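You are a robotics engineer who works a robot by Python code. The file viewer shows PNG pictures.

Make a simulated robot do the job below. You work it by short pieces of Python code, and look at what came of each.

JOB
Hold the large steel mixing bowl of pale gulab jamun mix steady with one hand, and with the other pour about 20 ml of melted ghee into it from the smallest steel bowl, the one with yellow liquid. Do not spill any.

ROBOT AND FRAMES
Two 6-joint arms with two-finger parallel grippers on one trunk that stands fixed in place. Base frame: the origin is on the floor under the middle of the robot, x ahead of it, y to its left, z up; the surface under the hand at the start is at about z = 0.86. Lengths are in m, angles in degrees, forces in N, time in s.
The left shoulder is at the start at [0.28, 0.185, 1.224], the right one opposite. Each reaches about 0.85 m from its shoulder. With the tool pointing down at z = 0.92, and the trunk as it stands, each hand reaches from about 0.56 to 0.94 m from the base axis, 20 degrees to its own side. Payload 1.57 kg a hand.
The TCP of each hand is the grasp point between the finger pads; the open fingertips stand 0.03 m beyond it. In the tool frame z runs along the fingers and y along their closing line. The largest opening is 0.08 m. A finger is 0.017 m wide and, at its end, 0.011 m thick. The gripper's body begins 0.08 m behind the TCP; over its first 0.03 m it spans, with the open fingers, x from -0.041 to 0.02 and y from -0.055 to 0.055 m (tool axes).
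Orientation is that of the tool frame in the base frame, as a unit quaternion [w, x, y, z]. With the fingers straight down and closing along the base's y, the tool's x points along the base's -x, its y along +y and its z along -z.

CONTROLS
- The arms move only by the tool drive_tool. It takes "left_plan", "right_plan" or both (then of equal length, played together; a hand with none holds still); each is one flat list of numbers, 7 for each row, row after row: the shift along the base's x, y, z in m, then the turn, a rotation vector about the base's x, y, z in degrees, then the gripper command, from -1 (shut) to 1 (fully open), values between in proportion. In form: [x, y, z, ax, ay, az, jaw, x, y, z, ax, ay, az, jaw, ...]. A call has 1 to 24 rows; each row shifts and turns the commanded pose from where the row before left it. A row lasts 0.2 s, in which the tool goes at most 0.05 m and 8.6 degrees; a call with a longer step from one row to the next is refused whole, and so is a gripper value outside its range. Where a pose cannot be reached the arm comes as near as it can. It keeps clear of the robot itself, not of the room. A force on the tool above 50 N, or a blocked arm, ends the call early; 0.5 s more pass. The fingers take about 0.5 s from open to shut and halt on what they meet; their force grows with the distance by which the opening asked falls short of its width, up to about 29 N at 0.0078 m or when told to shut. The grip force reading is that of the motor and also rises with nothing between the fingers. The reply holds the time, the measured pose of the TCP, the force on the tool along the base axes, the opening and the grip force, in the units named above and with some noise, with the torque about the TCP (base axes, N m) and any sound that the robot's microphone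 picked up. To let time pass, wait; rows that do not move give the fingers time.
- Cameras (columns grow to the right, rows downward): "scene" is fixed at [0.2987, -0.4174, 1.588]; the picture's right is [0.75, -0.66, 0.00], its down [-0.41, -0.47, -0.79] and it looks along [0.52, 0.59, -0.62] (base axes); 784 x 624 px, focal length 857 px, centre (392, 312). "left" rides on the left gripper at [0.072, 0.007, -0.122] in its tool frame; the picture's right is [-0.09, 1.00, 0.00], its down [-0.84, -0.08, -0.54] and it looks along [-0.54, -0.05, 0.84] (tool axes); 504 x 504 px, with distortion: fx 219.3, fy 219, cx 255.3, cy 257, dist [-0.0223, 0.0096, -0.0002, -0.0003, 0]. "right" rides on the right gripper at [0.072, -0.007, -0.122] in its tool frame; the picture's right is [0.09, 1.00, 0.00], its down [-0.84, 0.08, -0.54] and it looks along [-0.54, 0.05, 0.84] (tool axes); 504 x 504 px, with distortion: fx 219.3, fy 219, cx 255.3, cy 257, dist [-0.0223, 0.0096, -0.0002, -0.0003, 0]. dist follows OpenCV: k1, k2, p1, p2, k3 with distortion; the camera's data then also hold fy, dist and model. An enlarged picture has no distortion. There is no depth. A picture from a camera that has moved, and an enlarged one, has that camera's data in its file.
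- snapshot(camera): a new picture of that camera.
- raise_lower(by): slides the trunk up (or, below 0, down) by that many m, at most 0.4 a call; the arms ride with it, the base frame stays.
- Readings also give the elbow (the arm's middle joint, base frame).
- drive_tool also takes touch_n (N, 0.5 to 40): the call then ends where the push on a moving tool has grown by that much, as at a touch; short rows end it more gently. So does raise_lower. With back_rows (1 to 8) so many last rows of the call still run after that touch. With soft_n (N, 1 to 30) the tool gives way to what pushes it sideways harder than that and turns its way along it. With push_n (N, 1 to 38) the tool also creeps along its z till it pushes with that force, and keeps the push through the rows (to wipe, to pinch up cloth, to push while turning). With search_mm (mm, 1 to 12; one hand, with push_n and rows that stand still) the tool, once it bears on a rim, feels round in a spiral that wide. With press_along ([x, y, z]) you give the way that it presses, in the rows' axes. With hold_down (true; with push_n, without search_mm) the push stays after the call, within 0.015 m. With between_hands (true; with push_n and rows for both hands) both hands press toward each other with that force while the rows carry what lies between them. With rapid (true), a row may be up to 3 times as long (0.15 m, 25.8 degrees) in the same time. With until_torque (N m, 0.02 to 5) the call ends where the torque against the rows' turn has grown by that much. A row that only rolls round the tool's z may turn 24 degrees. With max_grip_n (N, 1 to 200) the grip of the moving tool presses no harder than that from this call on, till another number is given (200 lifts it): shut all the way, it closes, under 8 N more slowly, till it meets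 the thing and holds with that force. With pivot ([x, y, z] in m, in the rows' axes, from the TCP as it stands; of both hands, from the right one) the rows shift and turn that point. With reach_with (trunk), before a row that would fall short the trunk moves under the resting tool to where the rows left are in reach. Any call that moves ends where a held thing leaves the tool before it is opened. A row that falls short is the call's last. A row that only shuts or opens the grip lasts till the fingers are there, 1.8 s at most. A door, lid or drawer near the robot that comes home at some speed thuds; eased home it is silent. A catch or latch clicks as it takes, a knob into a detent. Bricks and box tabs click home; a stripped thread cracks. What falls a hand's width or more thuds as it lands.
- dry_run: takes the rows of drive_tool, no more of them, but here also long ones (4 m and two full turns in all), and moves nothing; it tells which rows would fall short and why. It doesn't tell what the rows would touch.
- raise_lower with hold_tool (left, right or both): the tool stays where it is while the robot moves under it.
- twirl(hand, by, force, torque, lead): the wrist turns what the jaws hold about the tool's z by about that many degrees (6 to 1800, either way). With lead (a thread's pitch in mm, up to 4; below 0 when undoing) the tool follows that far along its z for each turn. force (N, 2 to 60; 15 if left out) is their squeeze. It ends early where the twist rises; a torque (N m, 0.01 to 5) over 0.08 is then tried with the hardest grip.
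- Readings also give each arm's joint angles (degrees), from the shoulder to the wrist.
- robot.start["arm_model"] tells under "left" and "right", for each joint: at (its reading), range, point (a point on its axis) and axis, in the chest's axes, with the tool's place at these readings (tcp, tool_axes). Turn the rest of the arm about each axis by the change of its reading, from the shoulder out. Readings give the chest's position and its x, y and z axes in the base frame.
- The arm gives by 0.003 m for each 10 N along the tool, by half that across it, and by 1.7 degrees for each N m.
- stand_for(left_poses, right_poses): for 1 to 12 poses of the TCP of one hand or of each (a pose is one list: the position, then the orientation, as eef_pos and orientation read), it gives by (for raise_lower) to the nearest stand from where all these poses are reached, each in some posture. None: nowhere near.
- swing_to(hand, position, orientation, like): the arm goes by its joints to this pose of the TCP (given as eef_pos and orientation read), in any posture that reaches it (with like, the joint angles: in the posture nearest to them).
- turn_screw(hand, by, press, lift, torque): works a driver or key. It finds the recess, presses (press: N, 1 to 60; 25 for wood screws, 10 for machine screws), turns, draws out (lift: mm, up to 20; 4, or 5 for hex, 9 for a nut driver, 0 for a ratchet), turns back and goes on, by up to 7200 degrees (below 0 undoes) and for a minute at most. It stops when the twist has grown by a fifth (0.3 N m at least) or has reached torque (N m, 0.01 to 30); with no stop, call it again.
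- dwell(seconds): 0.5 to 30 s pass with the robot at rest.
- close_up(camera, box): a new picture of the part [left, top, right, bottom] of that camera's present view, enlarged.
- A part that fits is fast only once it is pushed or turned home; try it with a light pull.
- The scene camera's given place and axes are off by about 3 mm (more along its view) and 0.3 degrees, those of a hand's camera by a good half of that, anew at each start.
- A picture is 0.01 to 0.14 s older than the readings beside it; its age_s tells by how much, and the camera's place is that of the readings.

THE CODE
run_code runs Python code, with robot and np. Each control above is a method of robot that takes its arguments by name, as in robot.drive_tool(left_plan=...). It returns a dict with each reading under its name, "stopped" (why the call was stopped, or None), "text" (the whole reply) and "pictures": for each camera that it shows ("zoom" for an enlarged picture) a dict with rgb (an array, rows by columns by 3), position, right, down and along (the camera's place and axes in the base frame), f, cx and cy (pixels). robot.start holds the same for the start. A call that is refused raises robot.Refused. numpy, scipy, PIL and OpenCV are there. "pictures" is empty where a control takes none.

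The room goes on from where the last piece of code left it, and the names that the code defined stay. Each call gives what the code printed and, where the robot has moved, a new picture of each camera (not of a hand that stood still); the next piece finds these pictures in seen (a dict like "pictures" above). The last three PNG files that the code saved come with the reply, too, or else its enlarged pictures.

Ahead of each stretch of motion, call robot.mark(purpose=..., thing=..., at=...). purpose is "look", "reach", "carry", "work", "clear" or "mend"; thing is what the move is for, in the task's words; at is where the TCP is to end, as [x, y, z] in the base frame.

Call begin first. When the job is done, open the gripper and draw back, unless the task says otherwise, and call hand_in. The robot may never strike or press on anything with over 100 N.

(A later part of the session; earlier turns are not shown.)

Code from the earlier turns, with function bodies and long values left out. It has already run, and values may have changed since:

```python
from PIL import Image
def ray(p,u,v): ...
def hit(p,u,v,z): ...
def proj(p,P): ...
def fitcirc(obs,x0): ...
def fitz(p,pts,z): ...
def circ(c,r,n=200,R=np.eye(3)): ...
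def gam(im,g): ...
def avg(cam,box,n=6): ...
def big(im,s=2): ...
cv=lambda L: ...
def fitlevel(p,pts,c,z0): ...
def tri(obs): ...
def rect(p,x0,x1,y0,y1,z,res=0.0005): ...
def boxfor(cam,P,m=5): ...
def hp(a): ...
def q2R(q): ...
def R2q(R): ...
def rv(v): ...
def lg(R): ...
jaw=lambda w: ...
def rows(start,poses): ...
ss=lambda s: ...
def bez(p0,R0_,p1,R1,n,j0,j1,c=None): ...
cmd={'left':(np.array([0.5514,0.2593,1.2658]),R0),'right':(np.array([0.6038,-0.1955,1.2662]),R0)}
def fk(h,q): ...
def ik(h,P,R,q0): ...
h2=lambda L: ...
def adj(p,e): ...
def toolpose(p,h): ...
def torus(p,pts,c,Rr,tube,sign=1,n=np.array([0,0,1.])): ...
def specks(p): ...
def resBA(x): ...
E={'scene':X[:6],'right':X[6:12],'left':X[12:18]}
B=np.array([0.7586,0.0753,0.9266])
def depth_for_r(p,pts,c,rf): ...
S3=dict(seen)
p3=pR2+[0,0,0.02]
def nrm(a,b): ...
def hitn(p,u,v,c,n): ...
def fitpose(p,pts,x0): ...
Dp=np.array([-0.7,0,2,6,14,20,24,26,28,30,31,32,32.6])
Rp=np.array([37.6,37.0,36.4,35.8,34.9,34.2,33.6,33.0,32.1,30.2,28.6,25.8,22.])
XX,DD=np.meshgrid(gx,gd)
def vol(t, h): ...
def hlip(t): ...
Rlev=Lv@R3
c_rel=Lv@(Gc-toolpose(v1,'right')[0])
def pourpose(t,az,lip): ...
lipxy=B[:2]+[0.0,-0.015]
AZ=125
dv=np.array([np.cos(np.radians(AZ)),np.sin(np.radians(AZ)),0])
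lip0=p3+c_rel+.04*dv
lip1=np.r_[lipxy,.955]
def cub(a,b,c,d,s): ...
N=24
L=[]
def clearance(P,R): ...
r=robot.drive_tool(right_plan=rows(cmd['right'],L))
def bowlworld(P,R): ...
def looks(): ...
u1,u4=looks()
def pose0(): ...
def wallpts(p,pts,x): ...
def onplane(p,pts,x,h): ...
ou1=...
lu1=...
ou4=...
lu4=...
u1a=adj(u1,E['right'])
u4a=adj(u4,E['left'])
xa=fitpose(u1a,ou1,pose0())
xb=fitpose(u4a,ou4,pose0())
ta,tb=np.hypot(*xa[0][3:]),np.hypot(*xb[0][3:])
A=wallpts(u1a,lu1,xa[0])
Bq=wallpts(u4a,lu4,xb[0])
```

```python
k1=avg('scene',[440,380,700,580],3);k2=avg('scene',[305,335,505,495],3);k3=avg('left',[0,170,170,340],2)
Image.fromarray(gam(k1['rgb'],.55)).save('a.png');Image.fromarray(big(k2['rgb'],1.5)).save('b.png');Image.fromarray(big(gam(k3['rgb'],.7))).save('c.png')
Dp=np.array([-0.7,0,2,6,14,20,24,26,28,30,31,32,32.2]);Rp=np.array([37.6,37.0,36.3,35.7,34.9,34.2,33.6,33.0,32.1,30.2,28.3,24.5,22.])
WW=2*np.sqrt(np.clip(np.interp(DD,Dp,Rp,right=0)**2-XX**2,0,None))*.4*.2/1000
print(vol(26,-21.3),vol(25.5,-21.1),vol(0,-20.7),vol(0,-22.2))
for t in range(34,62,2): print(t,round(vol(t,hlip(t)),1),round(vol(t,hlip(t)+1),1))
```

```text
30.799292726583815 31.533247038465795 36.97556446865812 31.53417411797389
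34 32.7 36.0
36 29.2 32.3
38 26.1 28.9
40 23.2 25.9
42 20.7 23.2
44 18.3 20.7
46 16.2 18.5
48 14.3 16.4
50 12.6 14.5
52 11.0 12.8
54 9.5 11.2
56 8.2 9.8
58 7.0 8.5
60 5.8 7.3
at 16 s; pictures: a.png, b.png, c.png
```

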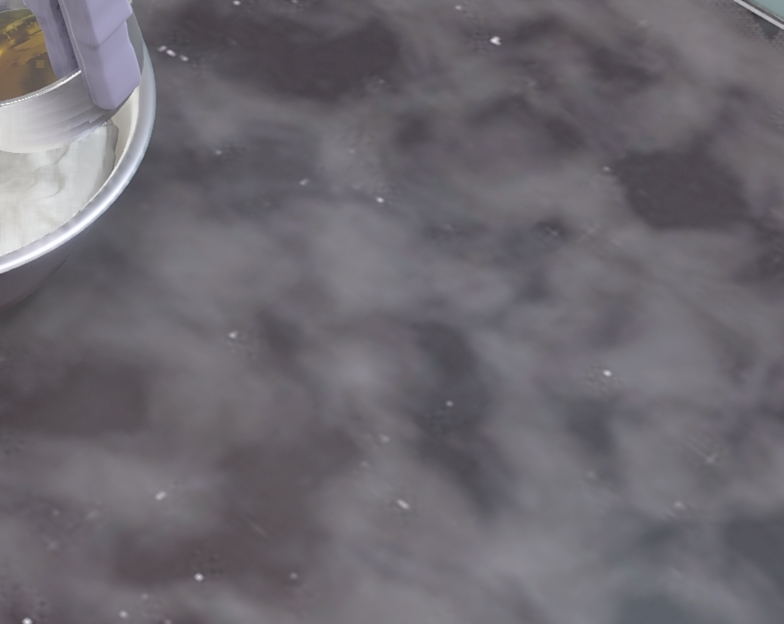

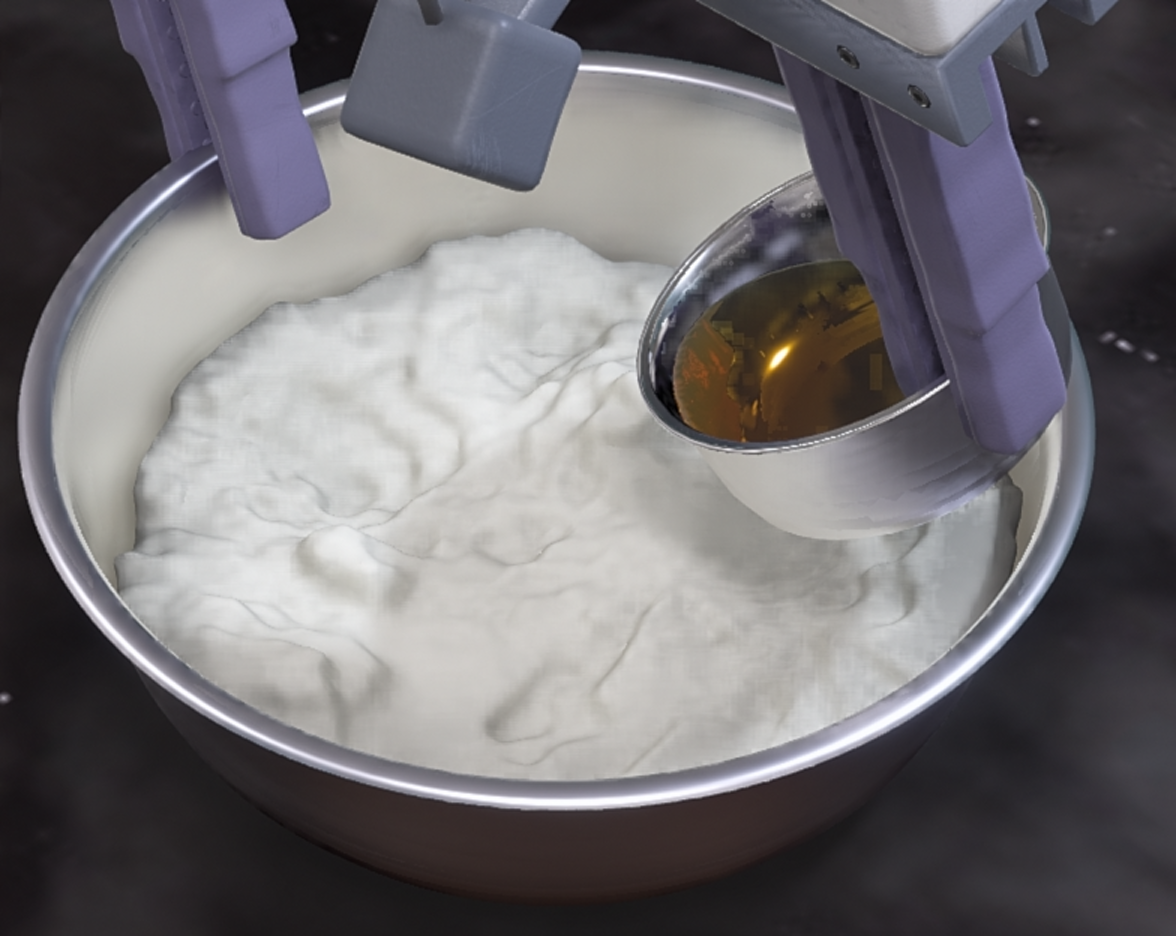

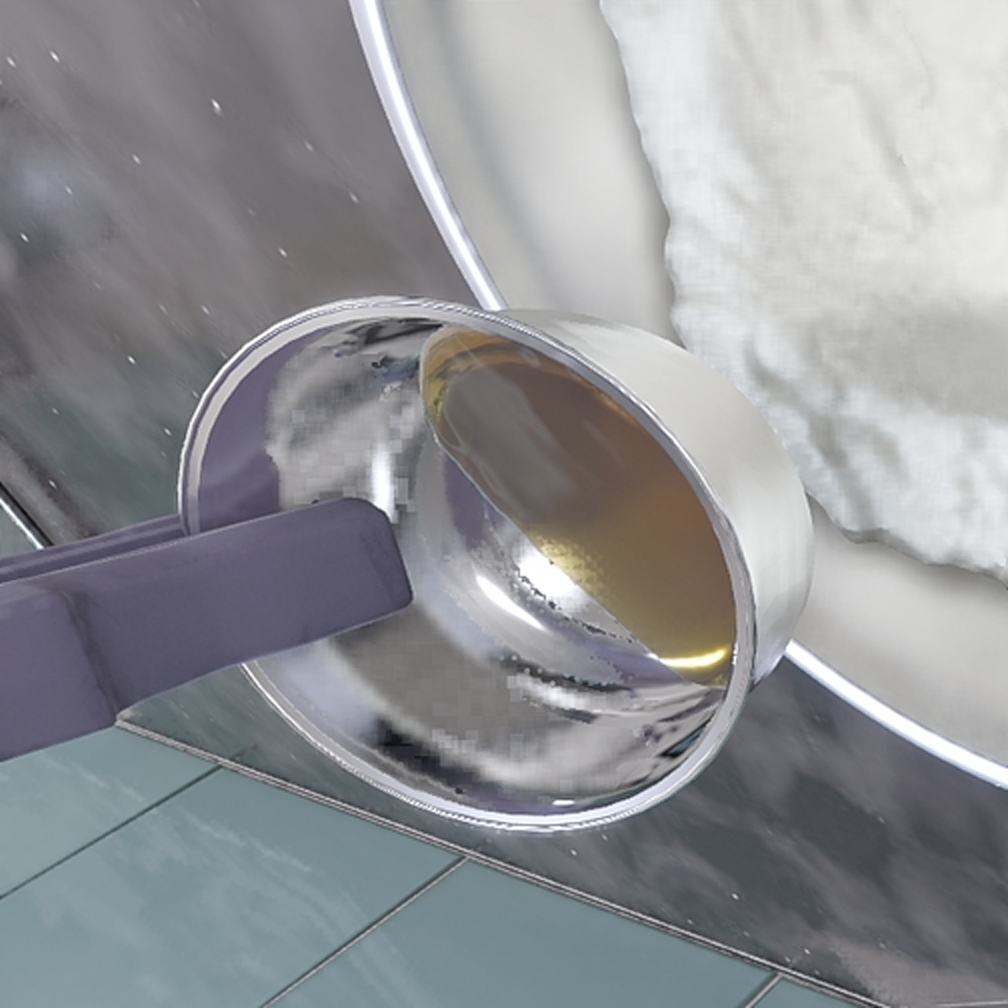

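```python
lipz=lambda t:np.interp(t,[26,40],[.955,.945])
pp=lambda t:(*pourpose(t,AZ,np.r_[lipxy,lipz(t)]),-1)
print(robot.dry_run(right_plan=rows(cmd['right'],[pp(t) for t in (35,45,52,58)]))['text'])
ts=[27.2,29.5,32,34.2,36,37.4,38.7,40,41.2,42.4,43.6,44.8,45.8,46.6,47,47,47]
L=[pp(t) for t in ts]
robot.mark(purpose='work',thing='pour about 20 ml of melted ghee into the large steel mixing bowl',at=[float(x) for x in L[-1][0]])
r=robot.drive_tool(right_plan=rows(cmd['right'],L));cmd['right']=L[-1][:2];S5=r['pictures']
print(r['text'])
u1b,u4b=looks()
```

```text
every row is in reach
time: 19.1
left_eef_pos: [0.7583, 0.1784, 0.9384]
left_orientation: [-0.001, -0.004, 0.981, -0.194]
left_ft_force: [2.4, -0.7, 3.0]
left_mean force: [1.86, -1.06, 3.58]
left_moment: [-0.19, 0.07, 0.21]
left_gripper_width: 0.0067
left_gripper_force: 29.2
left_joint angles: [9.5, 57.4, 0.0, 89.5, 34.1, 42.2, -36.6]
left_elbow: [0.5714, 0.2327, 1.3705]
right_eef_pos: [0.7648, 0.0159, 1.0059]
right_orientation: [0.226, -0.03, 0.953, -0.198]
right_ft_force: [-0.4, -0.8, -0.6]
right_mean force: [0.13, 0.1, -0.55]
right_moment: [-0.04, 0.02, 0.04]
right_gripper_width: 0.0038
right_gripper_force: 29.6
right_joint angles: [-36.2, 50.7, 0.0, 93.1, -56.2, 41.8, 77.7]
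right_elbow: [0.5023, -0.0187, 1.4047]
right joints allow a turn about the tool's z of: [90.0, -250.0]
trunk travel left (down, up): [-0.819, 0.171]
chest position: [0.2807, -0.0004, 1.2243]
chest axes: [[1.0, 0.0, -0.0001], [0.0, 1.0, 0.0], [0.0001, 0.0, 1.0]]
at 23 s; pictures: scene, right, a.png, b.png, c.png
```

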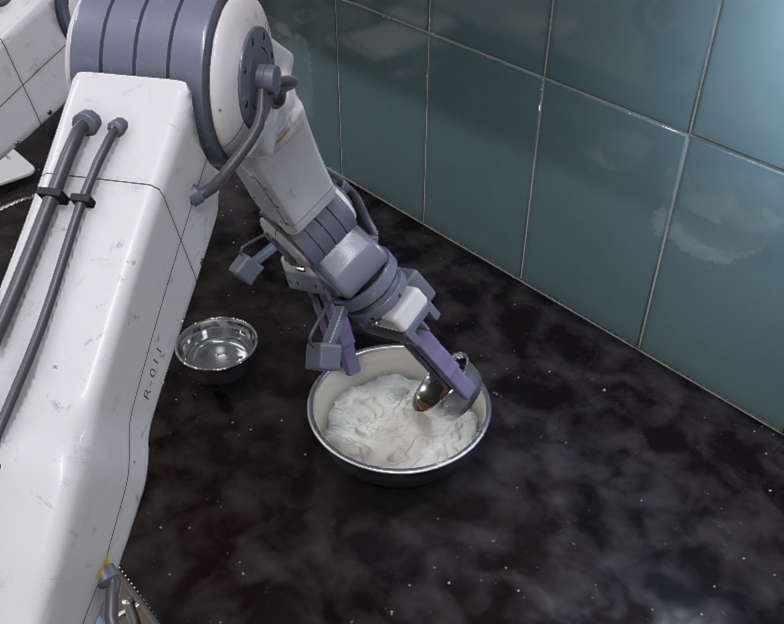

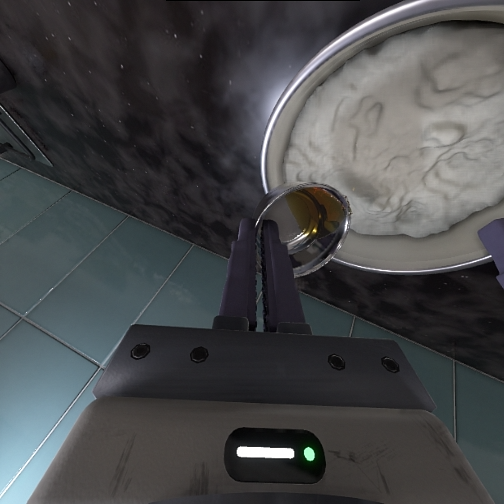

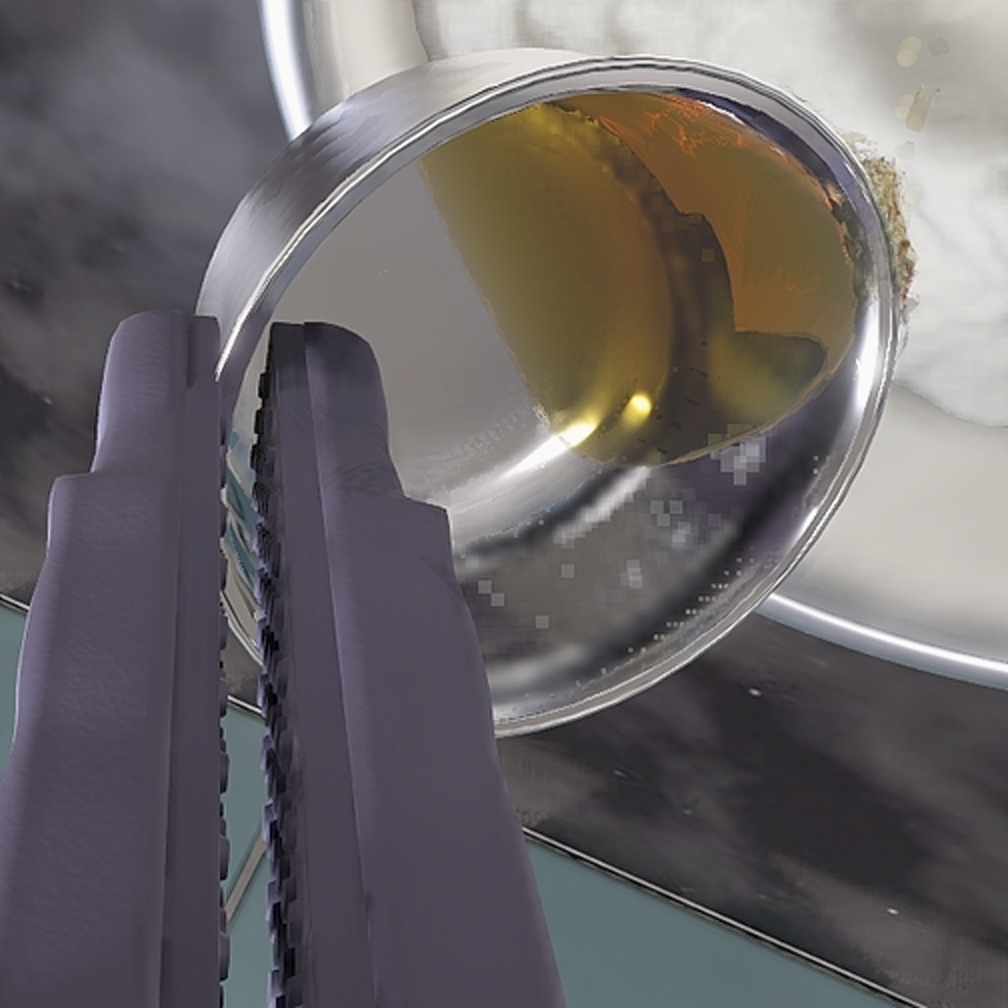

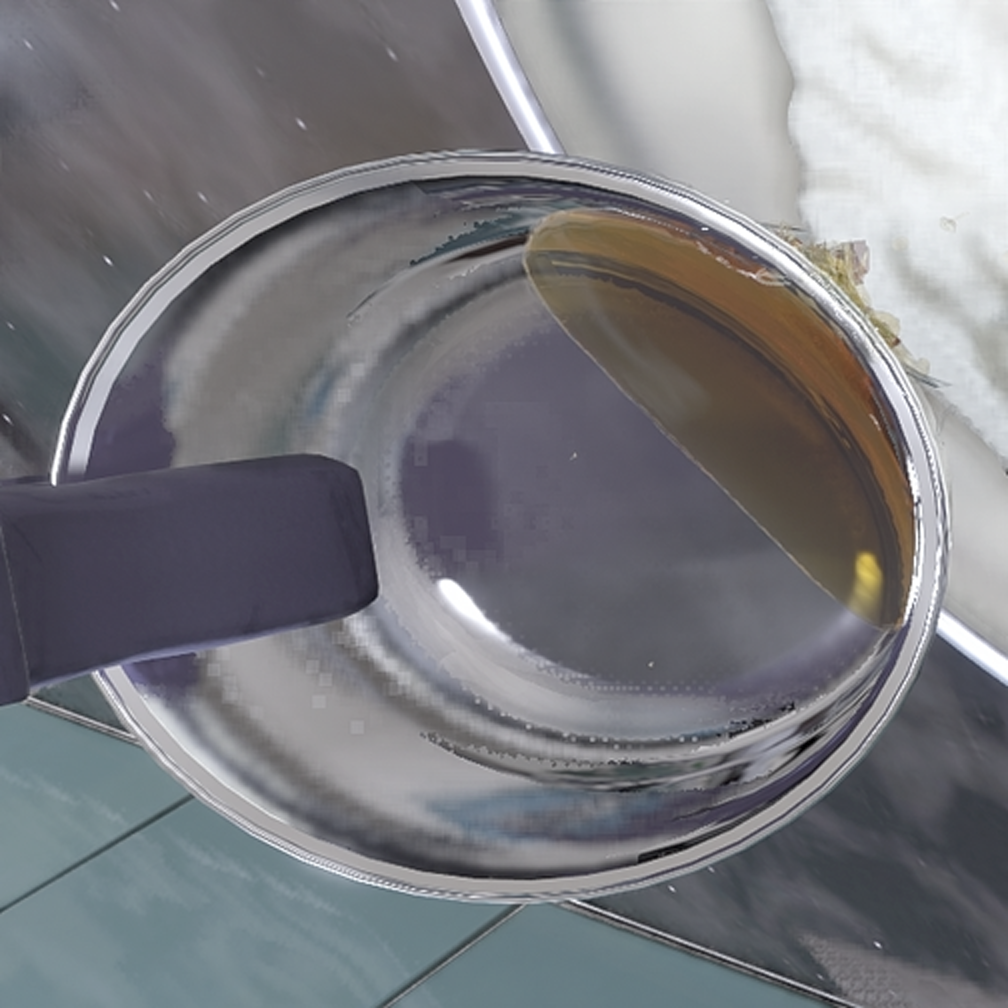

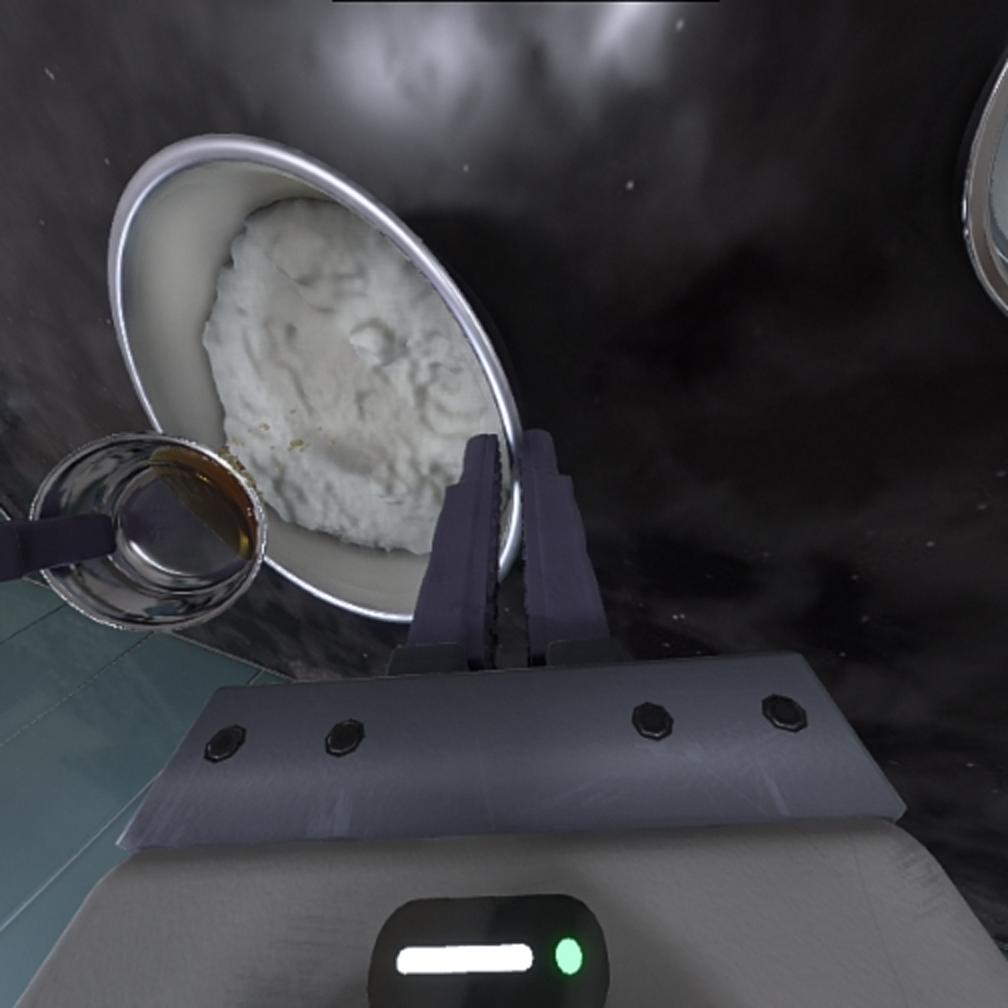

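```python
def looks():
    c,T=bowlworld(*cmd['right'])
    u1=avg('right',[225,175,365,315],1);u4=avg('left',boxfor(S3['left'],np.vstack([circ(c,.042,30,T),circ(c-.034*T[:,2],.035,30,T)]),4),1)
    k=avg('scene',[305,335,505,495],1)
    for n,y in zip('ab',(u1,u4)): Image.fromarray(big(gam(y['rgb'],0.8))).save(n+'.png')
    Image.fromarray(big(k['rgb'],1.5)).save('c.png');return u1,u4
u1c,u4c=looks()
xa=fitpose(adj(u1b,E['right']),ou1,pose0());ta=np.hypot(*xa[0][3:]);print(xa,ta,hlip(ta))
A=wallpts(adj(u1b,E['right']),h2([(420,160),(460,255),(500,340),(540,412),(580,453),(630,467),(680,462),(740,442),(790,412),(830,378),(853,330)]),xa[0]);print(A.T)
print([ (h,round(vol(ta,h),1)) for h in (-25,-25.5,-26,-26.5,-27,-27.5)])
```

```text
(array([  0.77371102,   0.03918083,   0.97491163, -38.57999968,
       -27.01449317]), np.float64(0.27)) 47.09776233077648 -27.066088730004413
[[-26.5 -25.9 -25.6 -25.9 -26.2 -26.  -25.8 -25.9 -26.2 -26.2 -27. ]
 [ 32.2  32.2  32.2  32.2  30.5  25.9  20.5  14.2   9.2   5.    2.7]
 [ 20.6   8.2   8.9  21.   29.2  33.   34.2  34.9  35.4  35.9  36.2]]
[(-25, np.float64(19.8)), (-25.5, np.float64(18.6)), (-26, np.float64(17.5)), (-26.5, np.float64(16.4)), (-27, np.float64(15.3)), (-27.5, np.float64(14.3))]
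at 28 s; pictures: a.png, b.png, c.png
```

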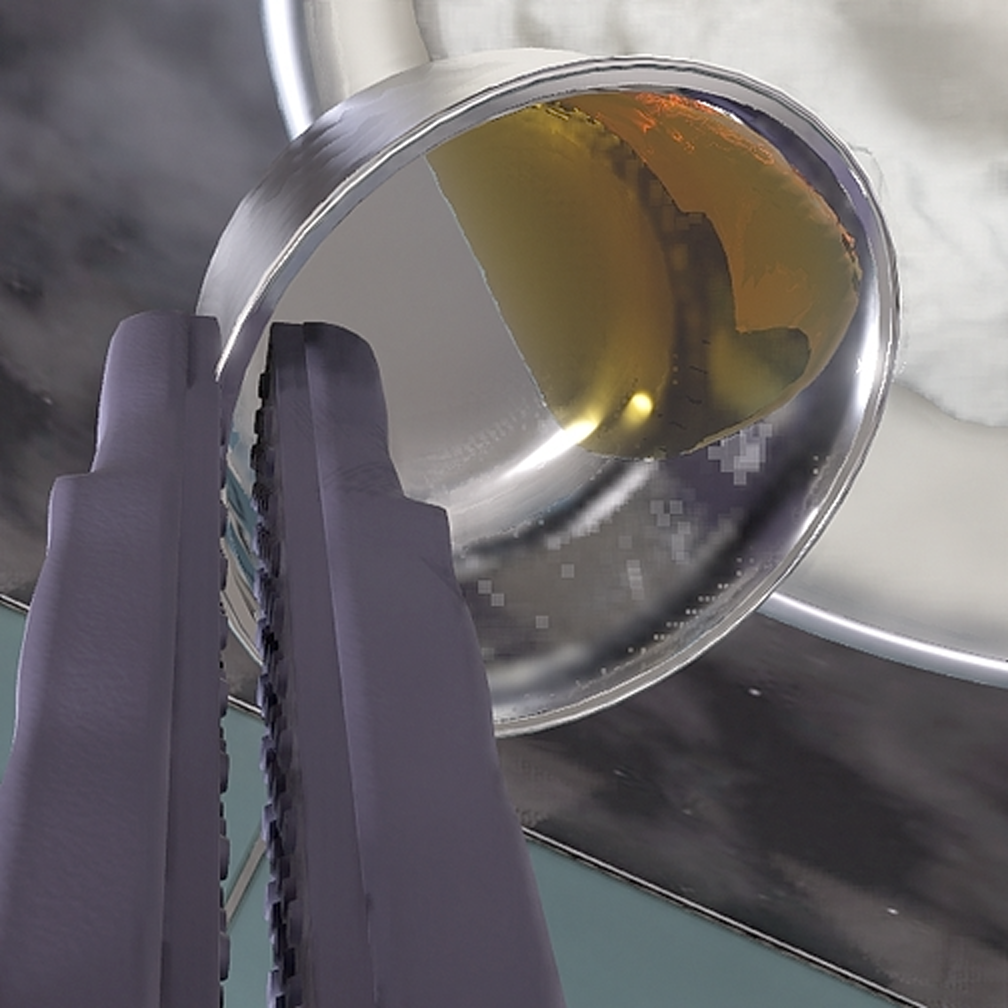

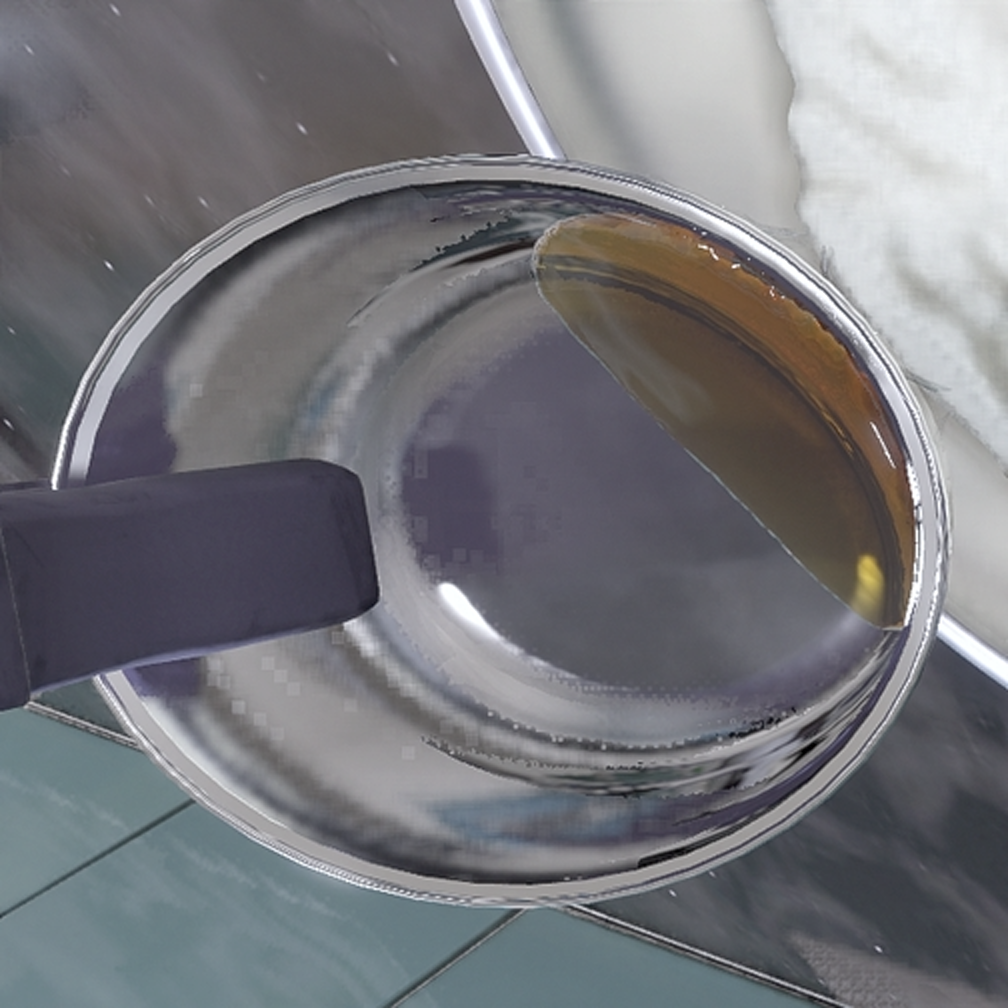

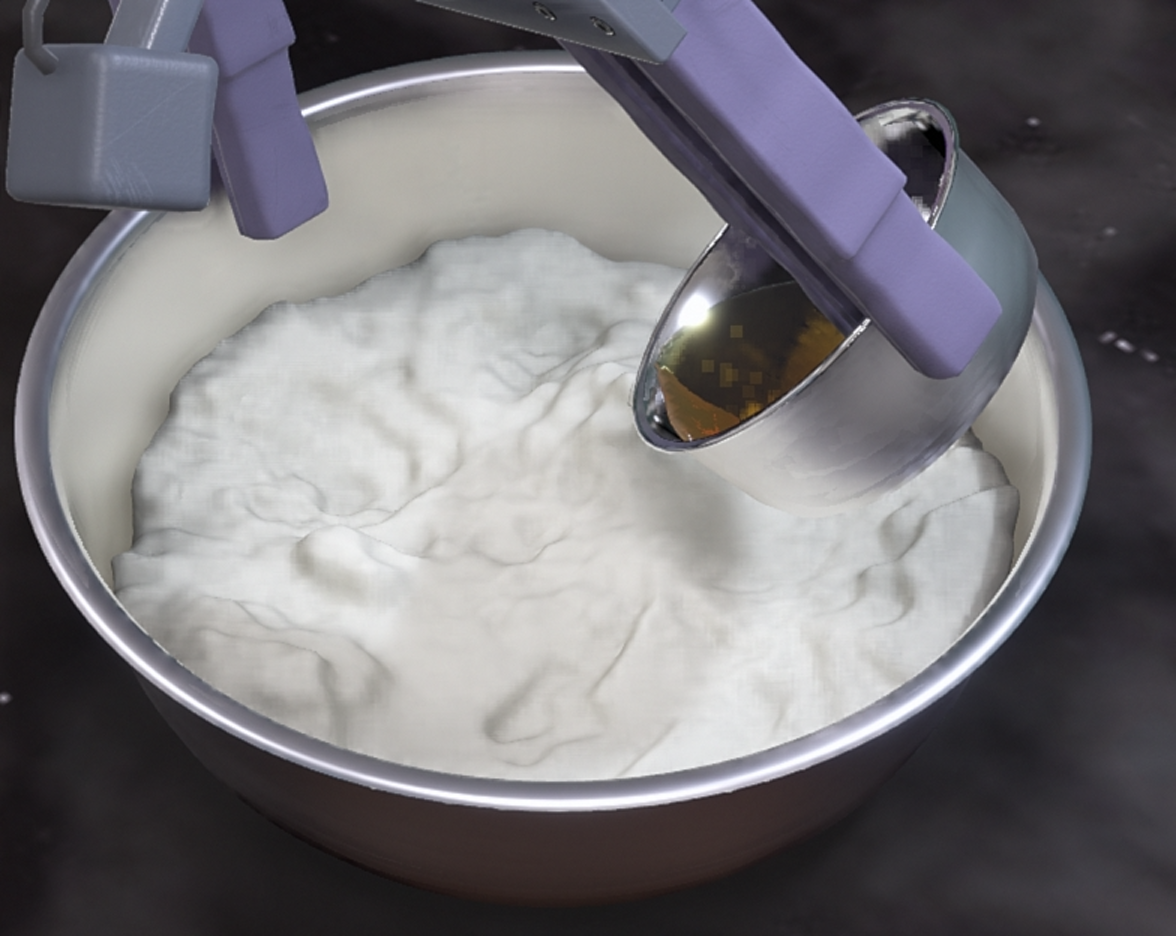

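```python
pa=adj(u1c,E['right']);xa=fitpose(pa,ou1,pose0());ta=np.hypot(*xa[0][3:])
A=wallpts(pa,h2([(426,157),(460,228),(485,280),(510,345),(545,402),(580,447),(620,459),(680,455),(740,433),(790,402),(825,362),(850,320)]),xa[0]);print(ta,A.T,vol(ta,np.median(A[:,0])))
pb=adj(u4c,E['left']);oc=h2([(52,480),(70,400),(120,315),(200,238),(300,184),(400,159),(500,153),(600,164),(700,196),(790,248),(870,325),(925,420),(949,520),(943,620),(905,720),(840,800),(750,862),(640,898),(520,909),(400,898),(280,857),(180,790),(95,682)])
xb=fitpose(pb,oc,pose0());tb=np.hypot(*xb[0][3:]);print(xb)
Bq=wallpts(pb,h2([(600,213),(560,221),(535,250),(538,290),(570,331),(620,383),(690,452),(760,522),(820,582),(860,614),(890,629)]),xb[0]);print(tb,Bq.T,vol(tb,np.median(Bq[:,0])))
off=np.median(A[:,0])-hlip(ta);print(off,[(t,round(vol(t,hlip(t)+off),1).item(),round(vol(t,hlip(t)+off+.5),1).item()) for t in range(50,60)])
Image.fromarray(big(gam(S5['right']['rgb'][120:300,240:420],.8),5)).save('a.png');Image.fromarray(big(S5['scene']['rgb'][335:500,305:505],5)).save('b.png')
```

```text
47.09102836688563 [[-27.  -26.9 -26.8 -26.2 -26.8 -26.7 -26.9 -26.6 -26.8 -27.  -27.5 -27.5]
 [ 32.2  32.2  32.2  32.2  32.2  30.8  27.6  21.1  14.9   9.8   6.2   3.2]
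 [ 20.8  11.5   6.8  10.6  20.4  28.7  32.3  34.   34.8  35.4  35.7  36.1]] 15.598533444016123
(array([  0.77601762,   0.04039341,   0.97624583, -37.35141748,
       -25.50432749]), np.float64(0.4))
45.228299863508276 [[-28.5 -27.7 -27.3 -26.5 -26.5 -26.4 -26.5 -26.5 -26.5 -26.8 -27.2]
 [ 18.3  22.3  28.2  31.1  32.2  32.2  32.2  32.2  32.2  31.9  30.6]
 [ 34.4  33.9  31.9  28.1  22.6  15.    6.2   9.8  19.   25.   29.1]] 16.352734858391027
0.21301996328409345 [(50, 13.0, 13.9), (51, 12.1, 13.1), (52, 11.3, 12.3), (53, 10.6, 11.5), (54, 9.9, 10.7), (55, 9.2, 10.0), (56, 8.5, 9.3), (57, 7.9, 8.7), (58, 7.3, 8.0), (59, 6.7, 7.4)]
Traceback (most recent call last):
  File "code28", line 7, in <module>
    Image.fromarray(big(gam(S5['right']['rgb'][120:300,240:420],.8),5)).save('a.png');Image.fromarray(big(S5['scene']['rgb'][335:500,305:505],5)).save('b.png')
                            ~~^^^^^^^^^
KeyError: 'right'
at 28 s; pictures: none, as the robot has not moved
```

```python
ts=[47.7,48.9,50.1,51.1,51.8]+[51.8]*12
L=[pp(t) for t in ts]
robot.mark(purpose='work',thing='pour about 20 ml of melted ghee into the large steel mixing bowl',at=[float(x) for x in L[-1][0]])
r=robot.drive_tool(right_plan=rows(cmd['right'],L));cmd['right']=L[-1][:2]
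print(r['text'])
u1d,u4d=looks()
```

```text
time: 31.4
left_eef_pos: [0.7581, 0.1785, 0.9383]
left_orientation: [-0.001, -0.004, 0.981, -0.194]
left_ft_force: [0.2, 0.3, 2.7]
left_mean force: [1.81, -0.61, 3.9]
left_moment: [-0.18, 0.07, 0.17]
left_gripper_width: 0.0067
left_gripper_force: 29.1
left_joint angles: [9.5, 57.4, 0.0, 89.6, 34.0, 42.2, -36.6]
left_elbow: [0.5714, 0.2327, 1.3705]
right_eef_pos: [0.7615, 0.0193, 1.0098]
right_orientation: [0.246, -0.034, 0.941, -0.228]
right_ft_force: [0.6, -0.3, -0.7]
right_mean force: [0.11, 0.05, -0.71]
right_moment: [-0.02, 0.03, -0.02]
right_gripper_width: 0.0038
right_gripper_force: 28.6
right_joint angles: [-38.5, 51.7, 0.0, 92.8, -60.3, 45.7, 82.2]
right_elbow: [0.5008, -0.0076, 1.4015]
right joints allow a turn about the tool's z of: [90.0, -250.0]
trunk travel left (down, up): [-0.819, 0.171]
chest position: [0.2807, -0.0004, 1.2243]
chest axes: [[1.0, 0.0, -0.0001], [0.0, 1.0, 0.0], [0.0001, 0.0, 1.0]]
at 33 s; pictures: scene, right, a.png, b.png, c.png
```

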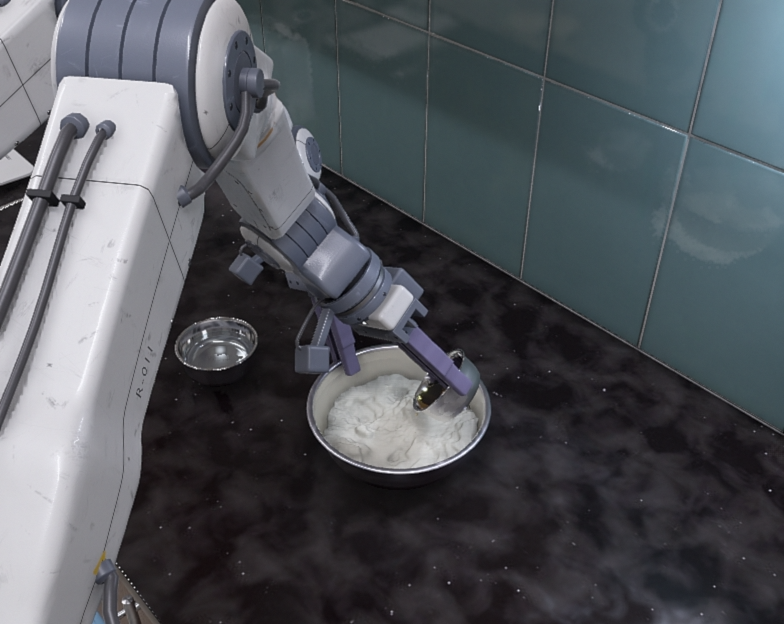

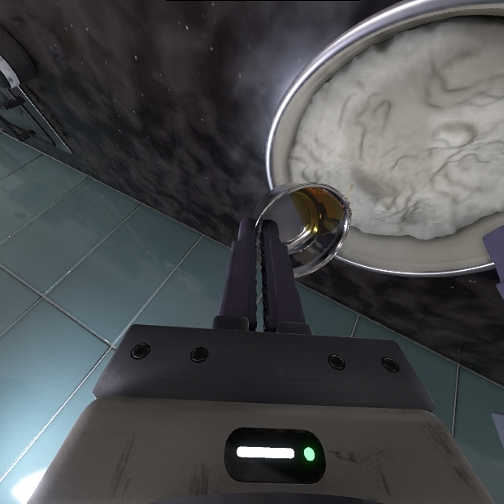

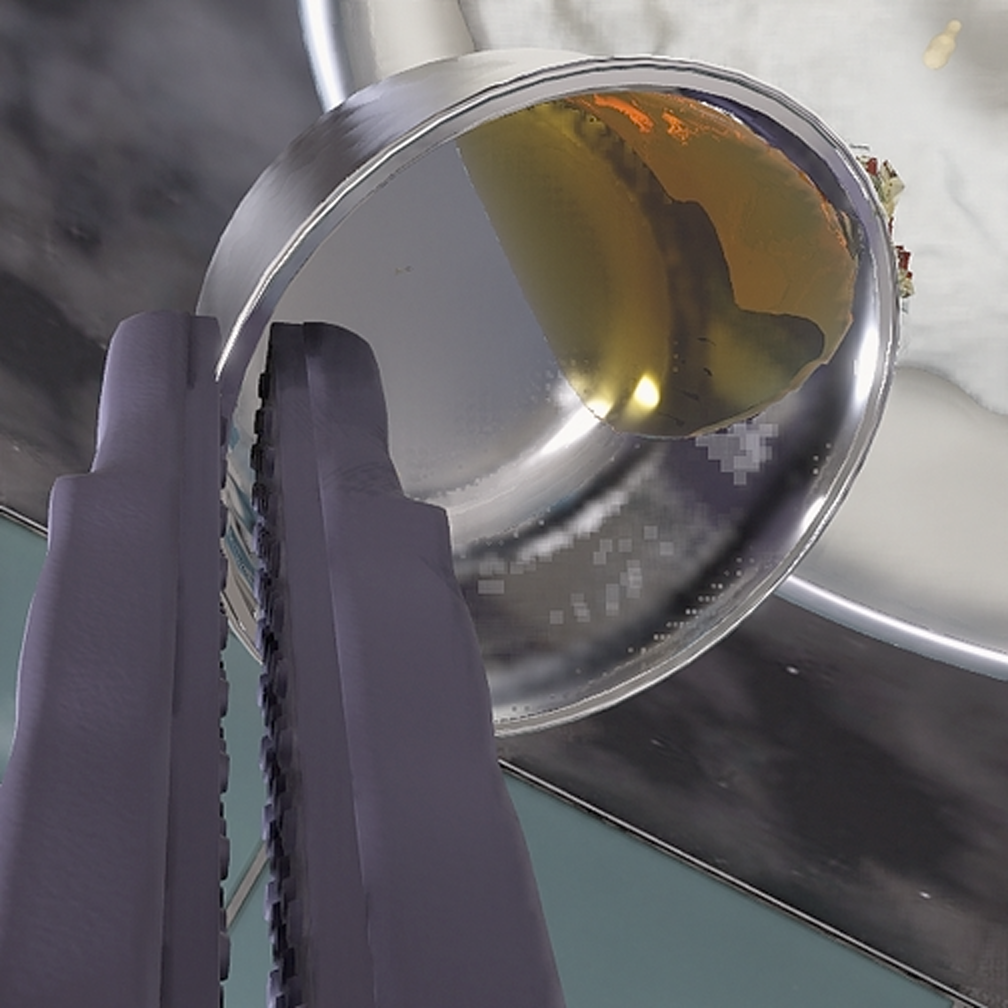

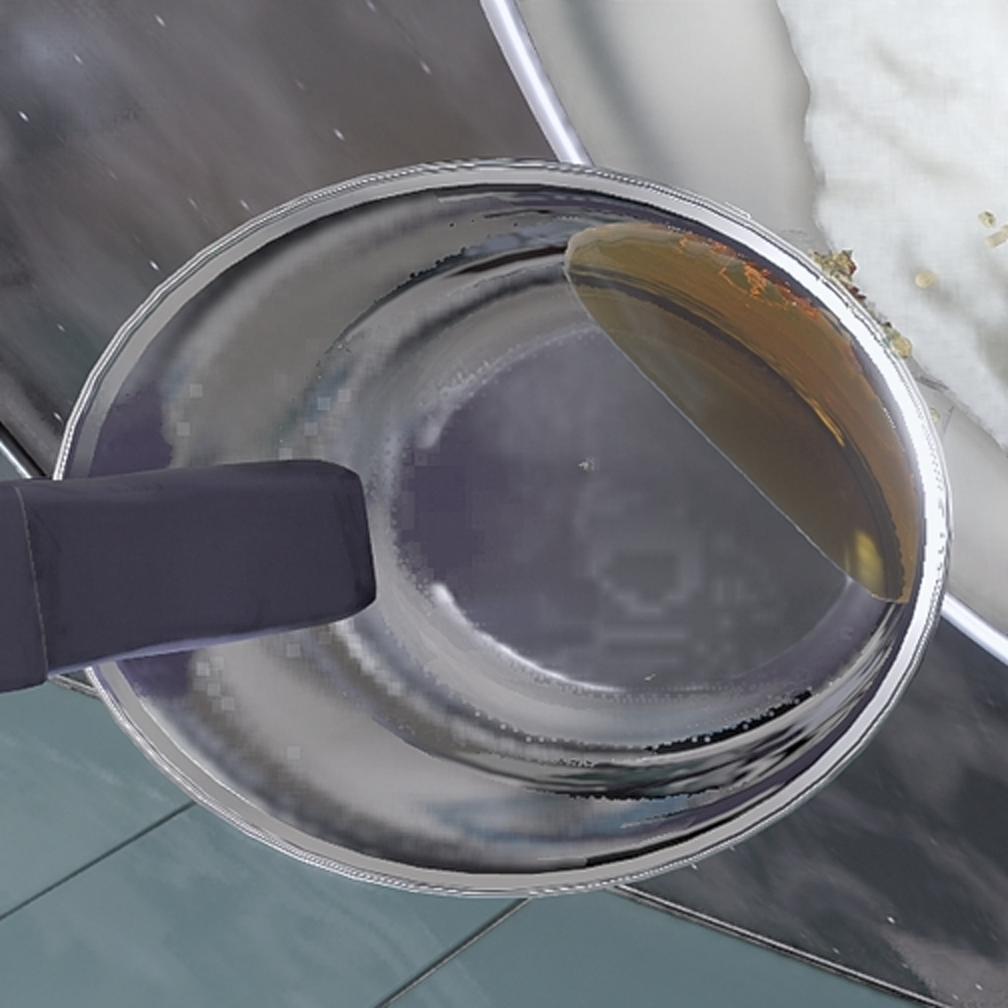

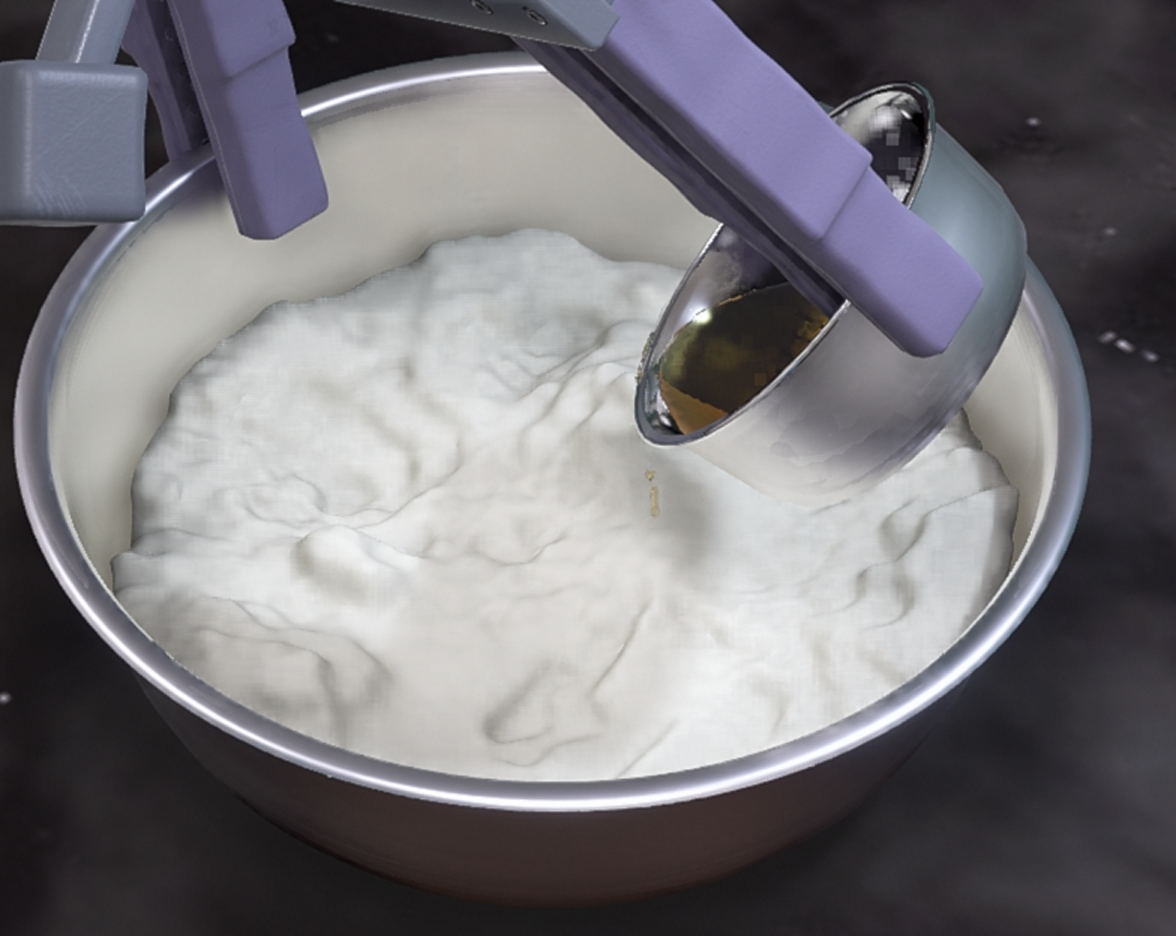

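```python
pa=adj(u1d,E['right']);xa=fitpose(pa,ou1,pose0());ta=np.hypot(*xa[0][3:])
A=wallpts(pa,h2([(457,146),(485,210),(510,268),(540,328),(570,385),(610,425),(660,438),(710,430),(760,411),(805,380)]),xa[0]);rest=vol(ta,np.median(A[:,0]));print(ta,A[:,0],rest,31-rest)
if 18.3<31-rest<24:
    L=[]
    for i in range(1,15):
        t=51.8*(1-ss(i/14));L.append((*pourpose(t,AZ,np.r_[lipxy,np.interp(t,[0,26,51.8],[.985,.962,.945])]),-1))
    print(min(clearance(*l[:2])[0] for l in L))
    robot.mark(purpose='work',thing='tip the smallest steel bowl back upright to end the pour',at=[float(x) for x in L[-1][0]])
    r=robot.drive_tool(right_plan=rows(cmd['right'],L));cmd['right']=L[-1][:2];print(r['text'])
```

```text
51.71357925752523 [-28.3 -28.1 -27.8 -27.9 -28.1 -28.5 -28.4 -28.3 -28.4 -28.7] 12.622091518532189 18.377908481467813
0.027773932495469392
time: 37.1
left_eef_pos: [0.7581, 0.1785, 0.9384]
left_orientation: [-0.001, -0.003, 0.981, -0.194]
left_ft_force: [0.2, 0.0, 4.1]
left_moment: [-0.16, 0.07, 0.2]
left_gripper_width: 0.0067
left_gripper_force: 29.3
left_joint angles: [9.5, 57.4, 0.0, 89.6, 34.0, 42.2, -36.6]
left_elbow: [0.5714, 0.2327, 1.3705]
right_eef_pos: [0.7812, -0.0099, 0.9956]
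right_orientation: [-0.001, 0.0, 0.99, 0.139]
right_ft_force: [0.9, 0.4, 0.5]
right_moment: [-0.04, 0.02, 0.03]
right_gripper_width: 0.0037
right_gripper_force: 29.6
right_joint angles: [-12.6, 53.0, 0.0, 82.0, 23.0, 43.8, -4.0]
right_elbow: [0.557, -0.1239, 1.3922]
right joints allow a turn about the tool's z of: [170.0, -170.0]
trunk travel left (down, up): [-0.819, 0.171]
chest position: [0.2807, -0.0005, 1.2243]
chest axes: [[1.0, 0.0, -0.0001], [0.0, 1.0, 0.0001], [0.0001, -0.0001, 1.0]]
at 37 s; pictures: scene, right
```

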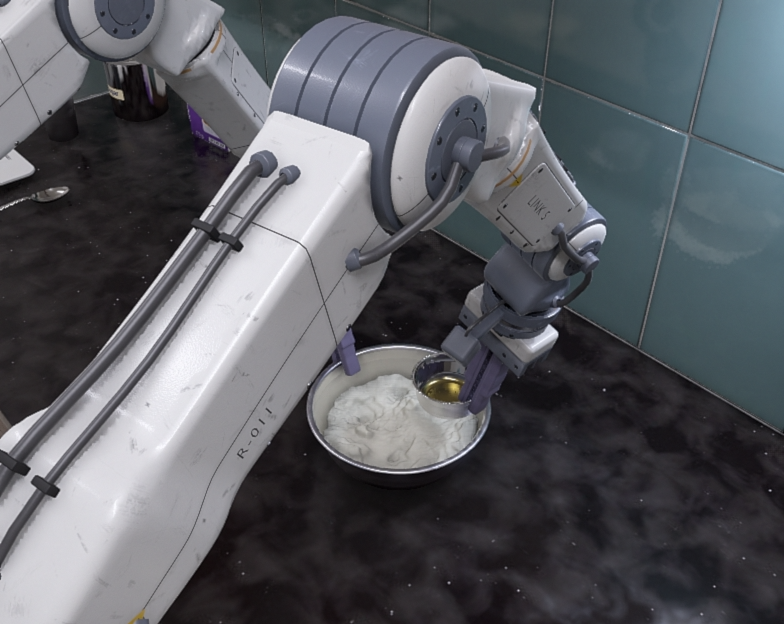

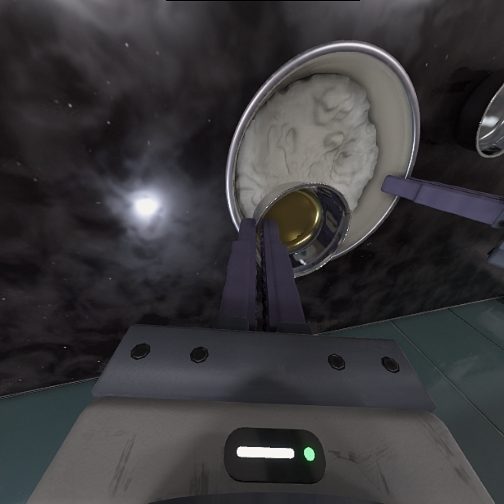

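```python
u1e,u4e=looks()
k=avg('scene',[395,335,525,439],2);Image.fromarray(big(gam(k['rgb'],.8),1.5)).save('c.png')
```

```text
at 40 s; pictures: a.png, b.png, c.png
```

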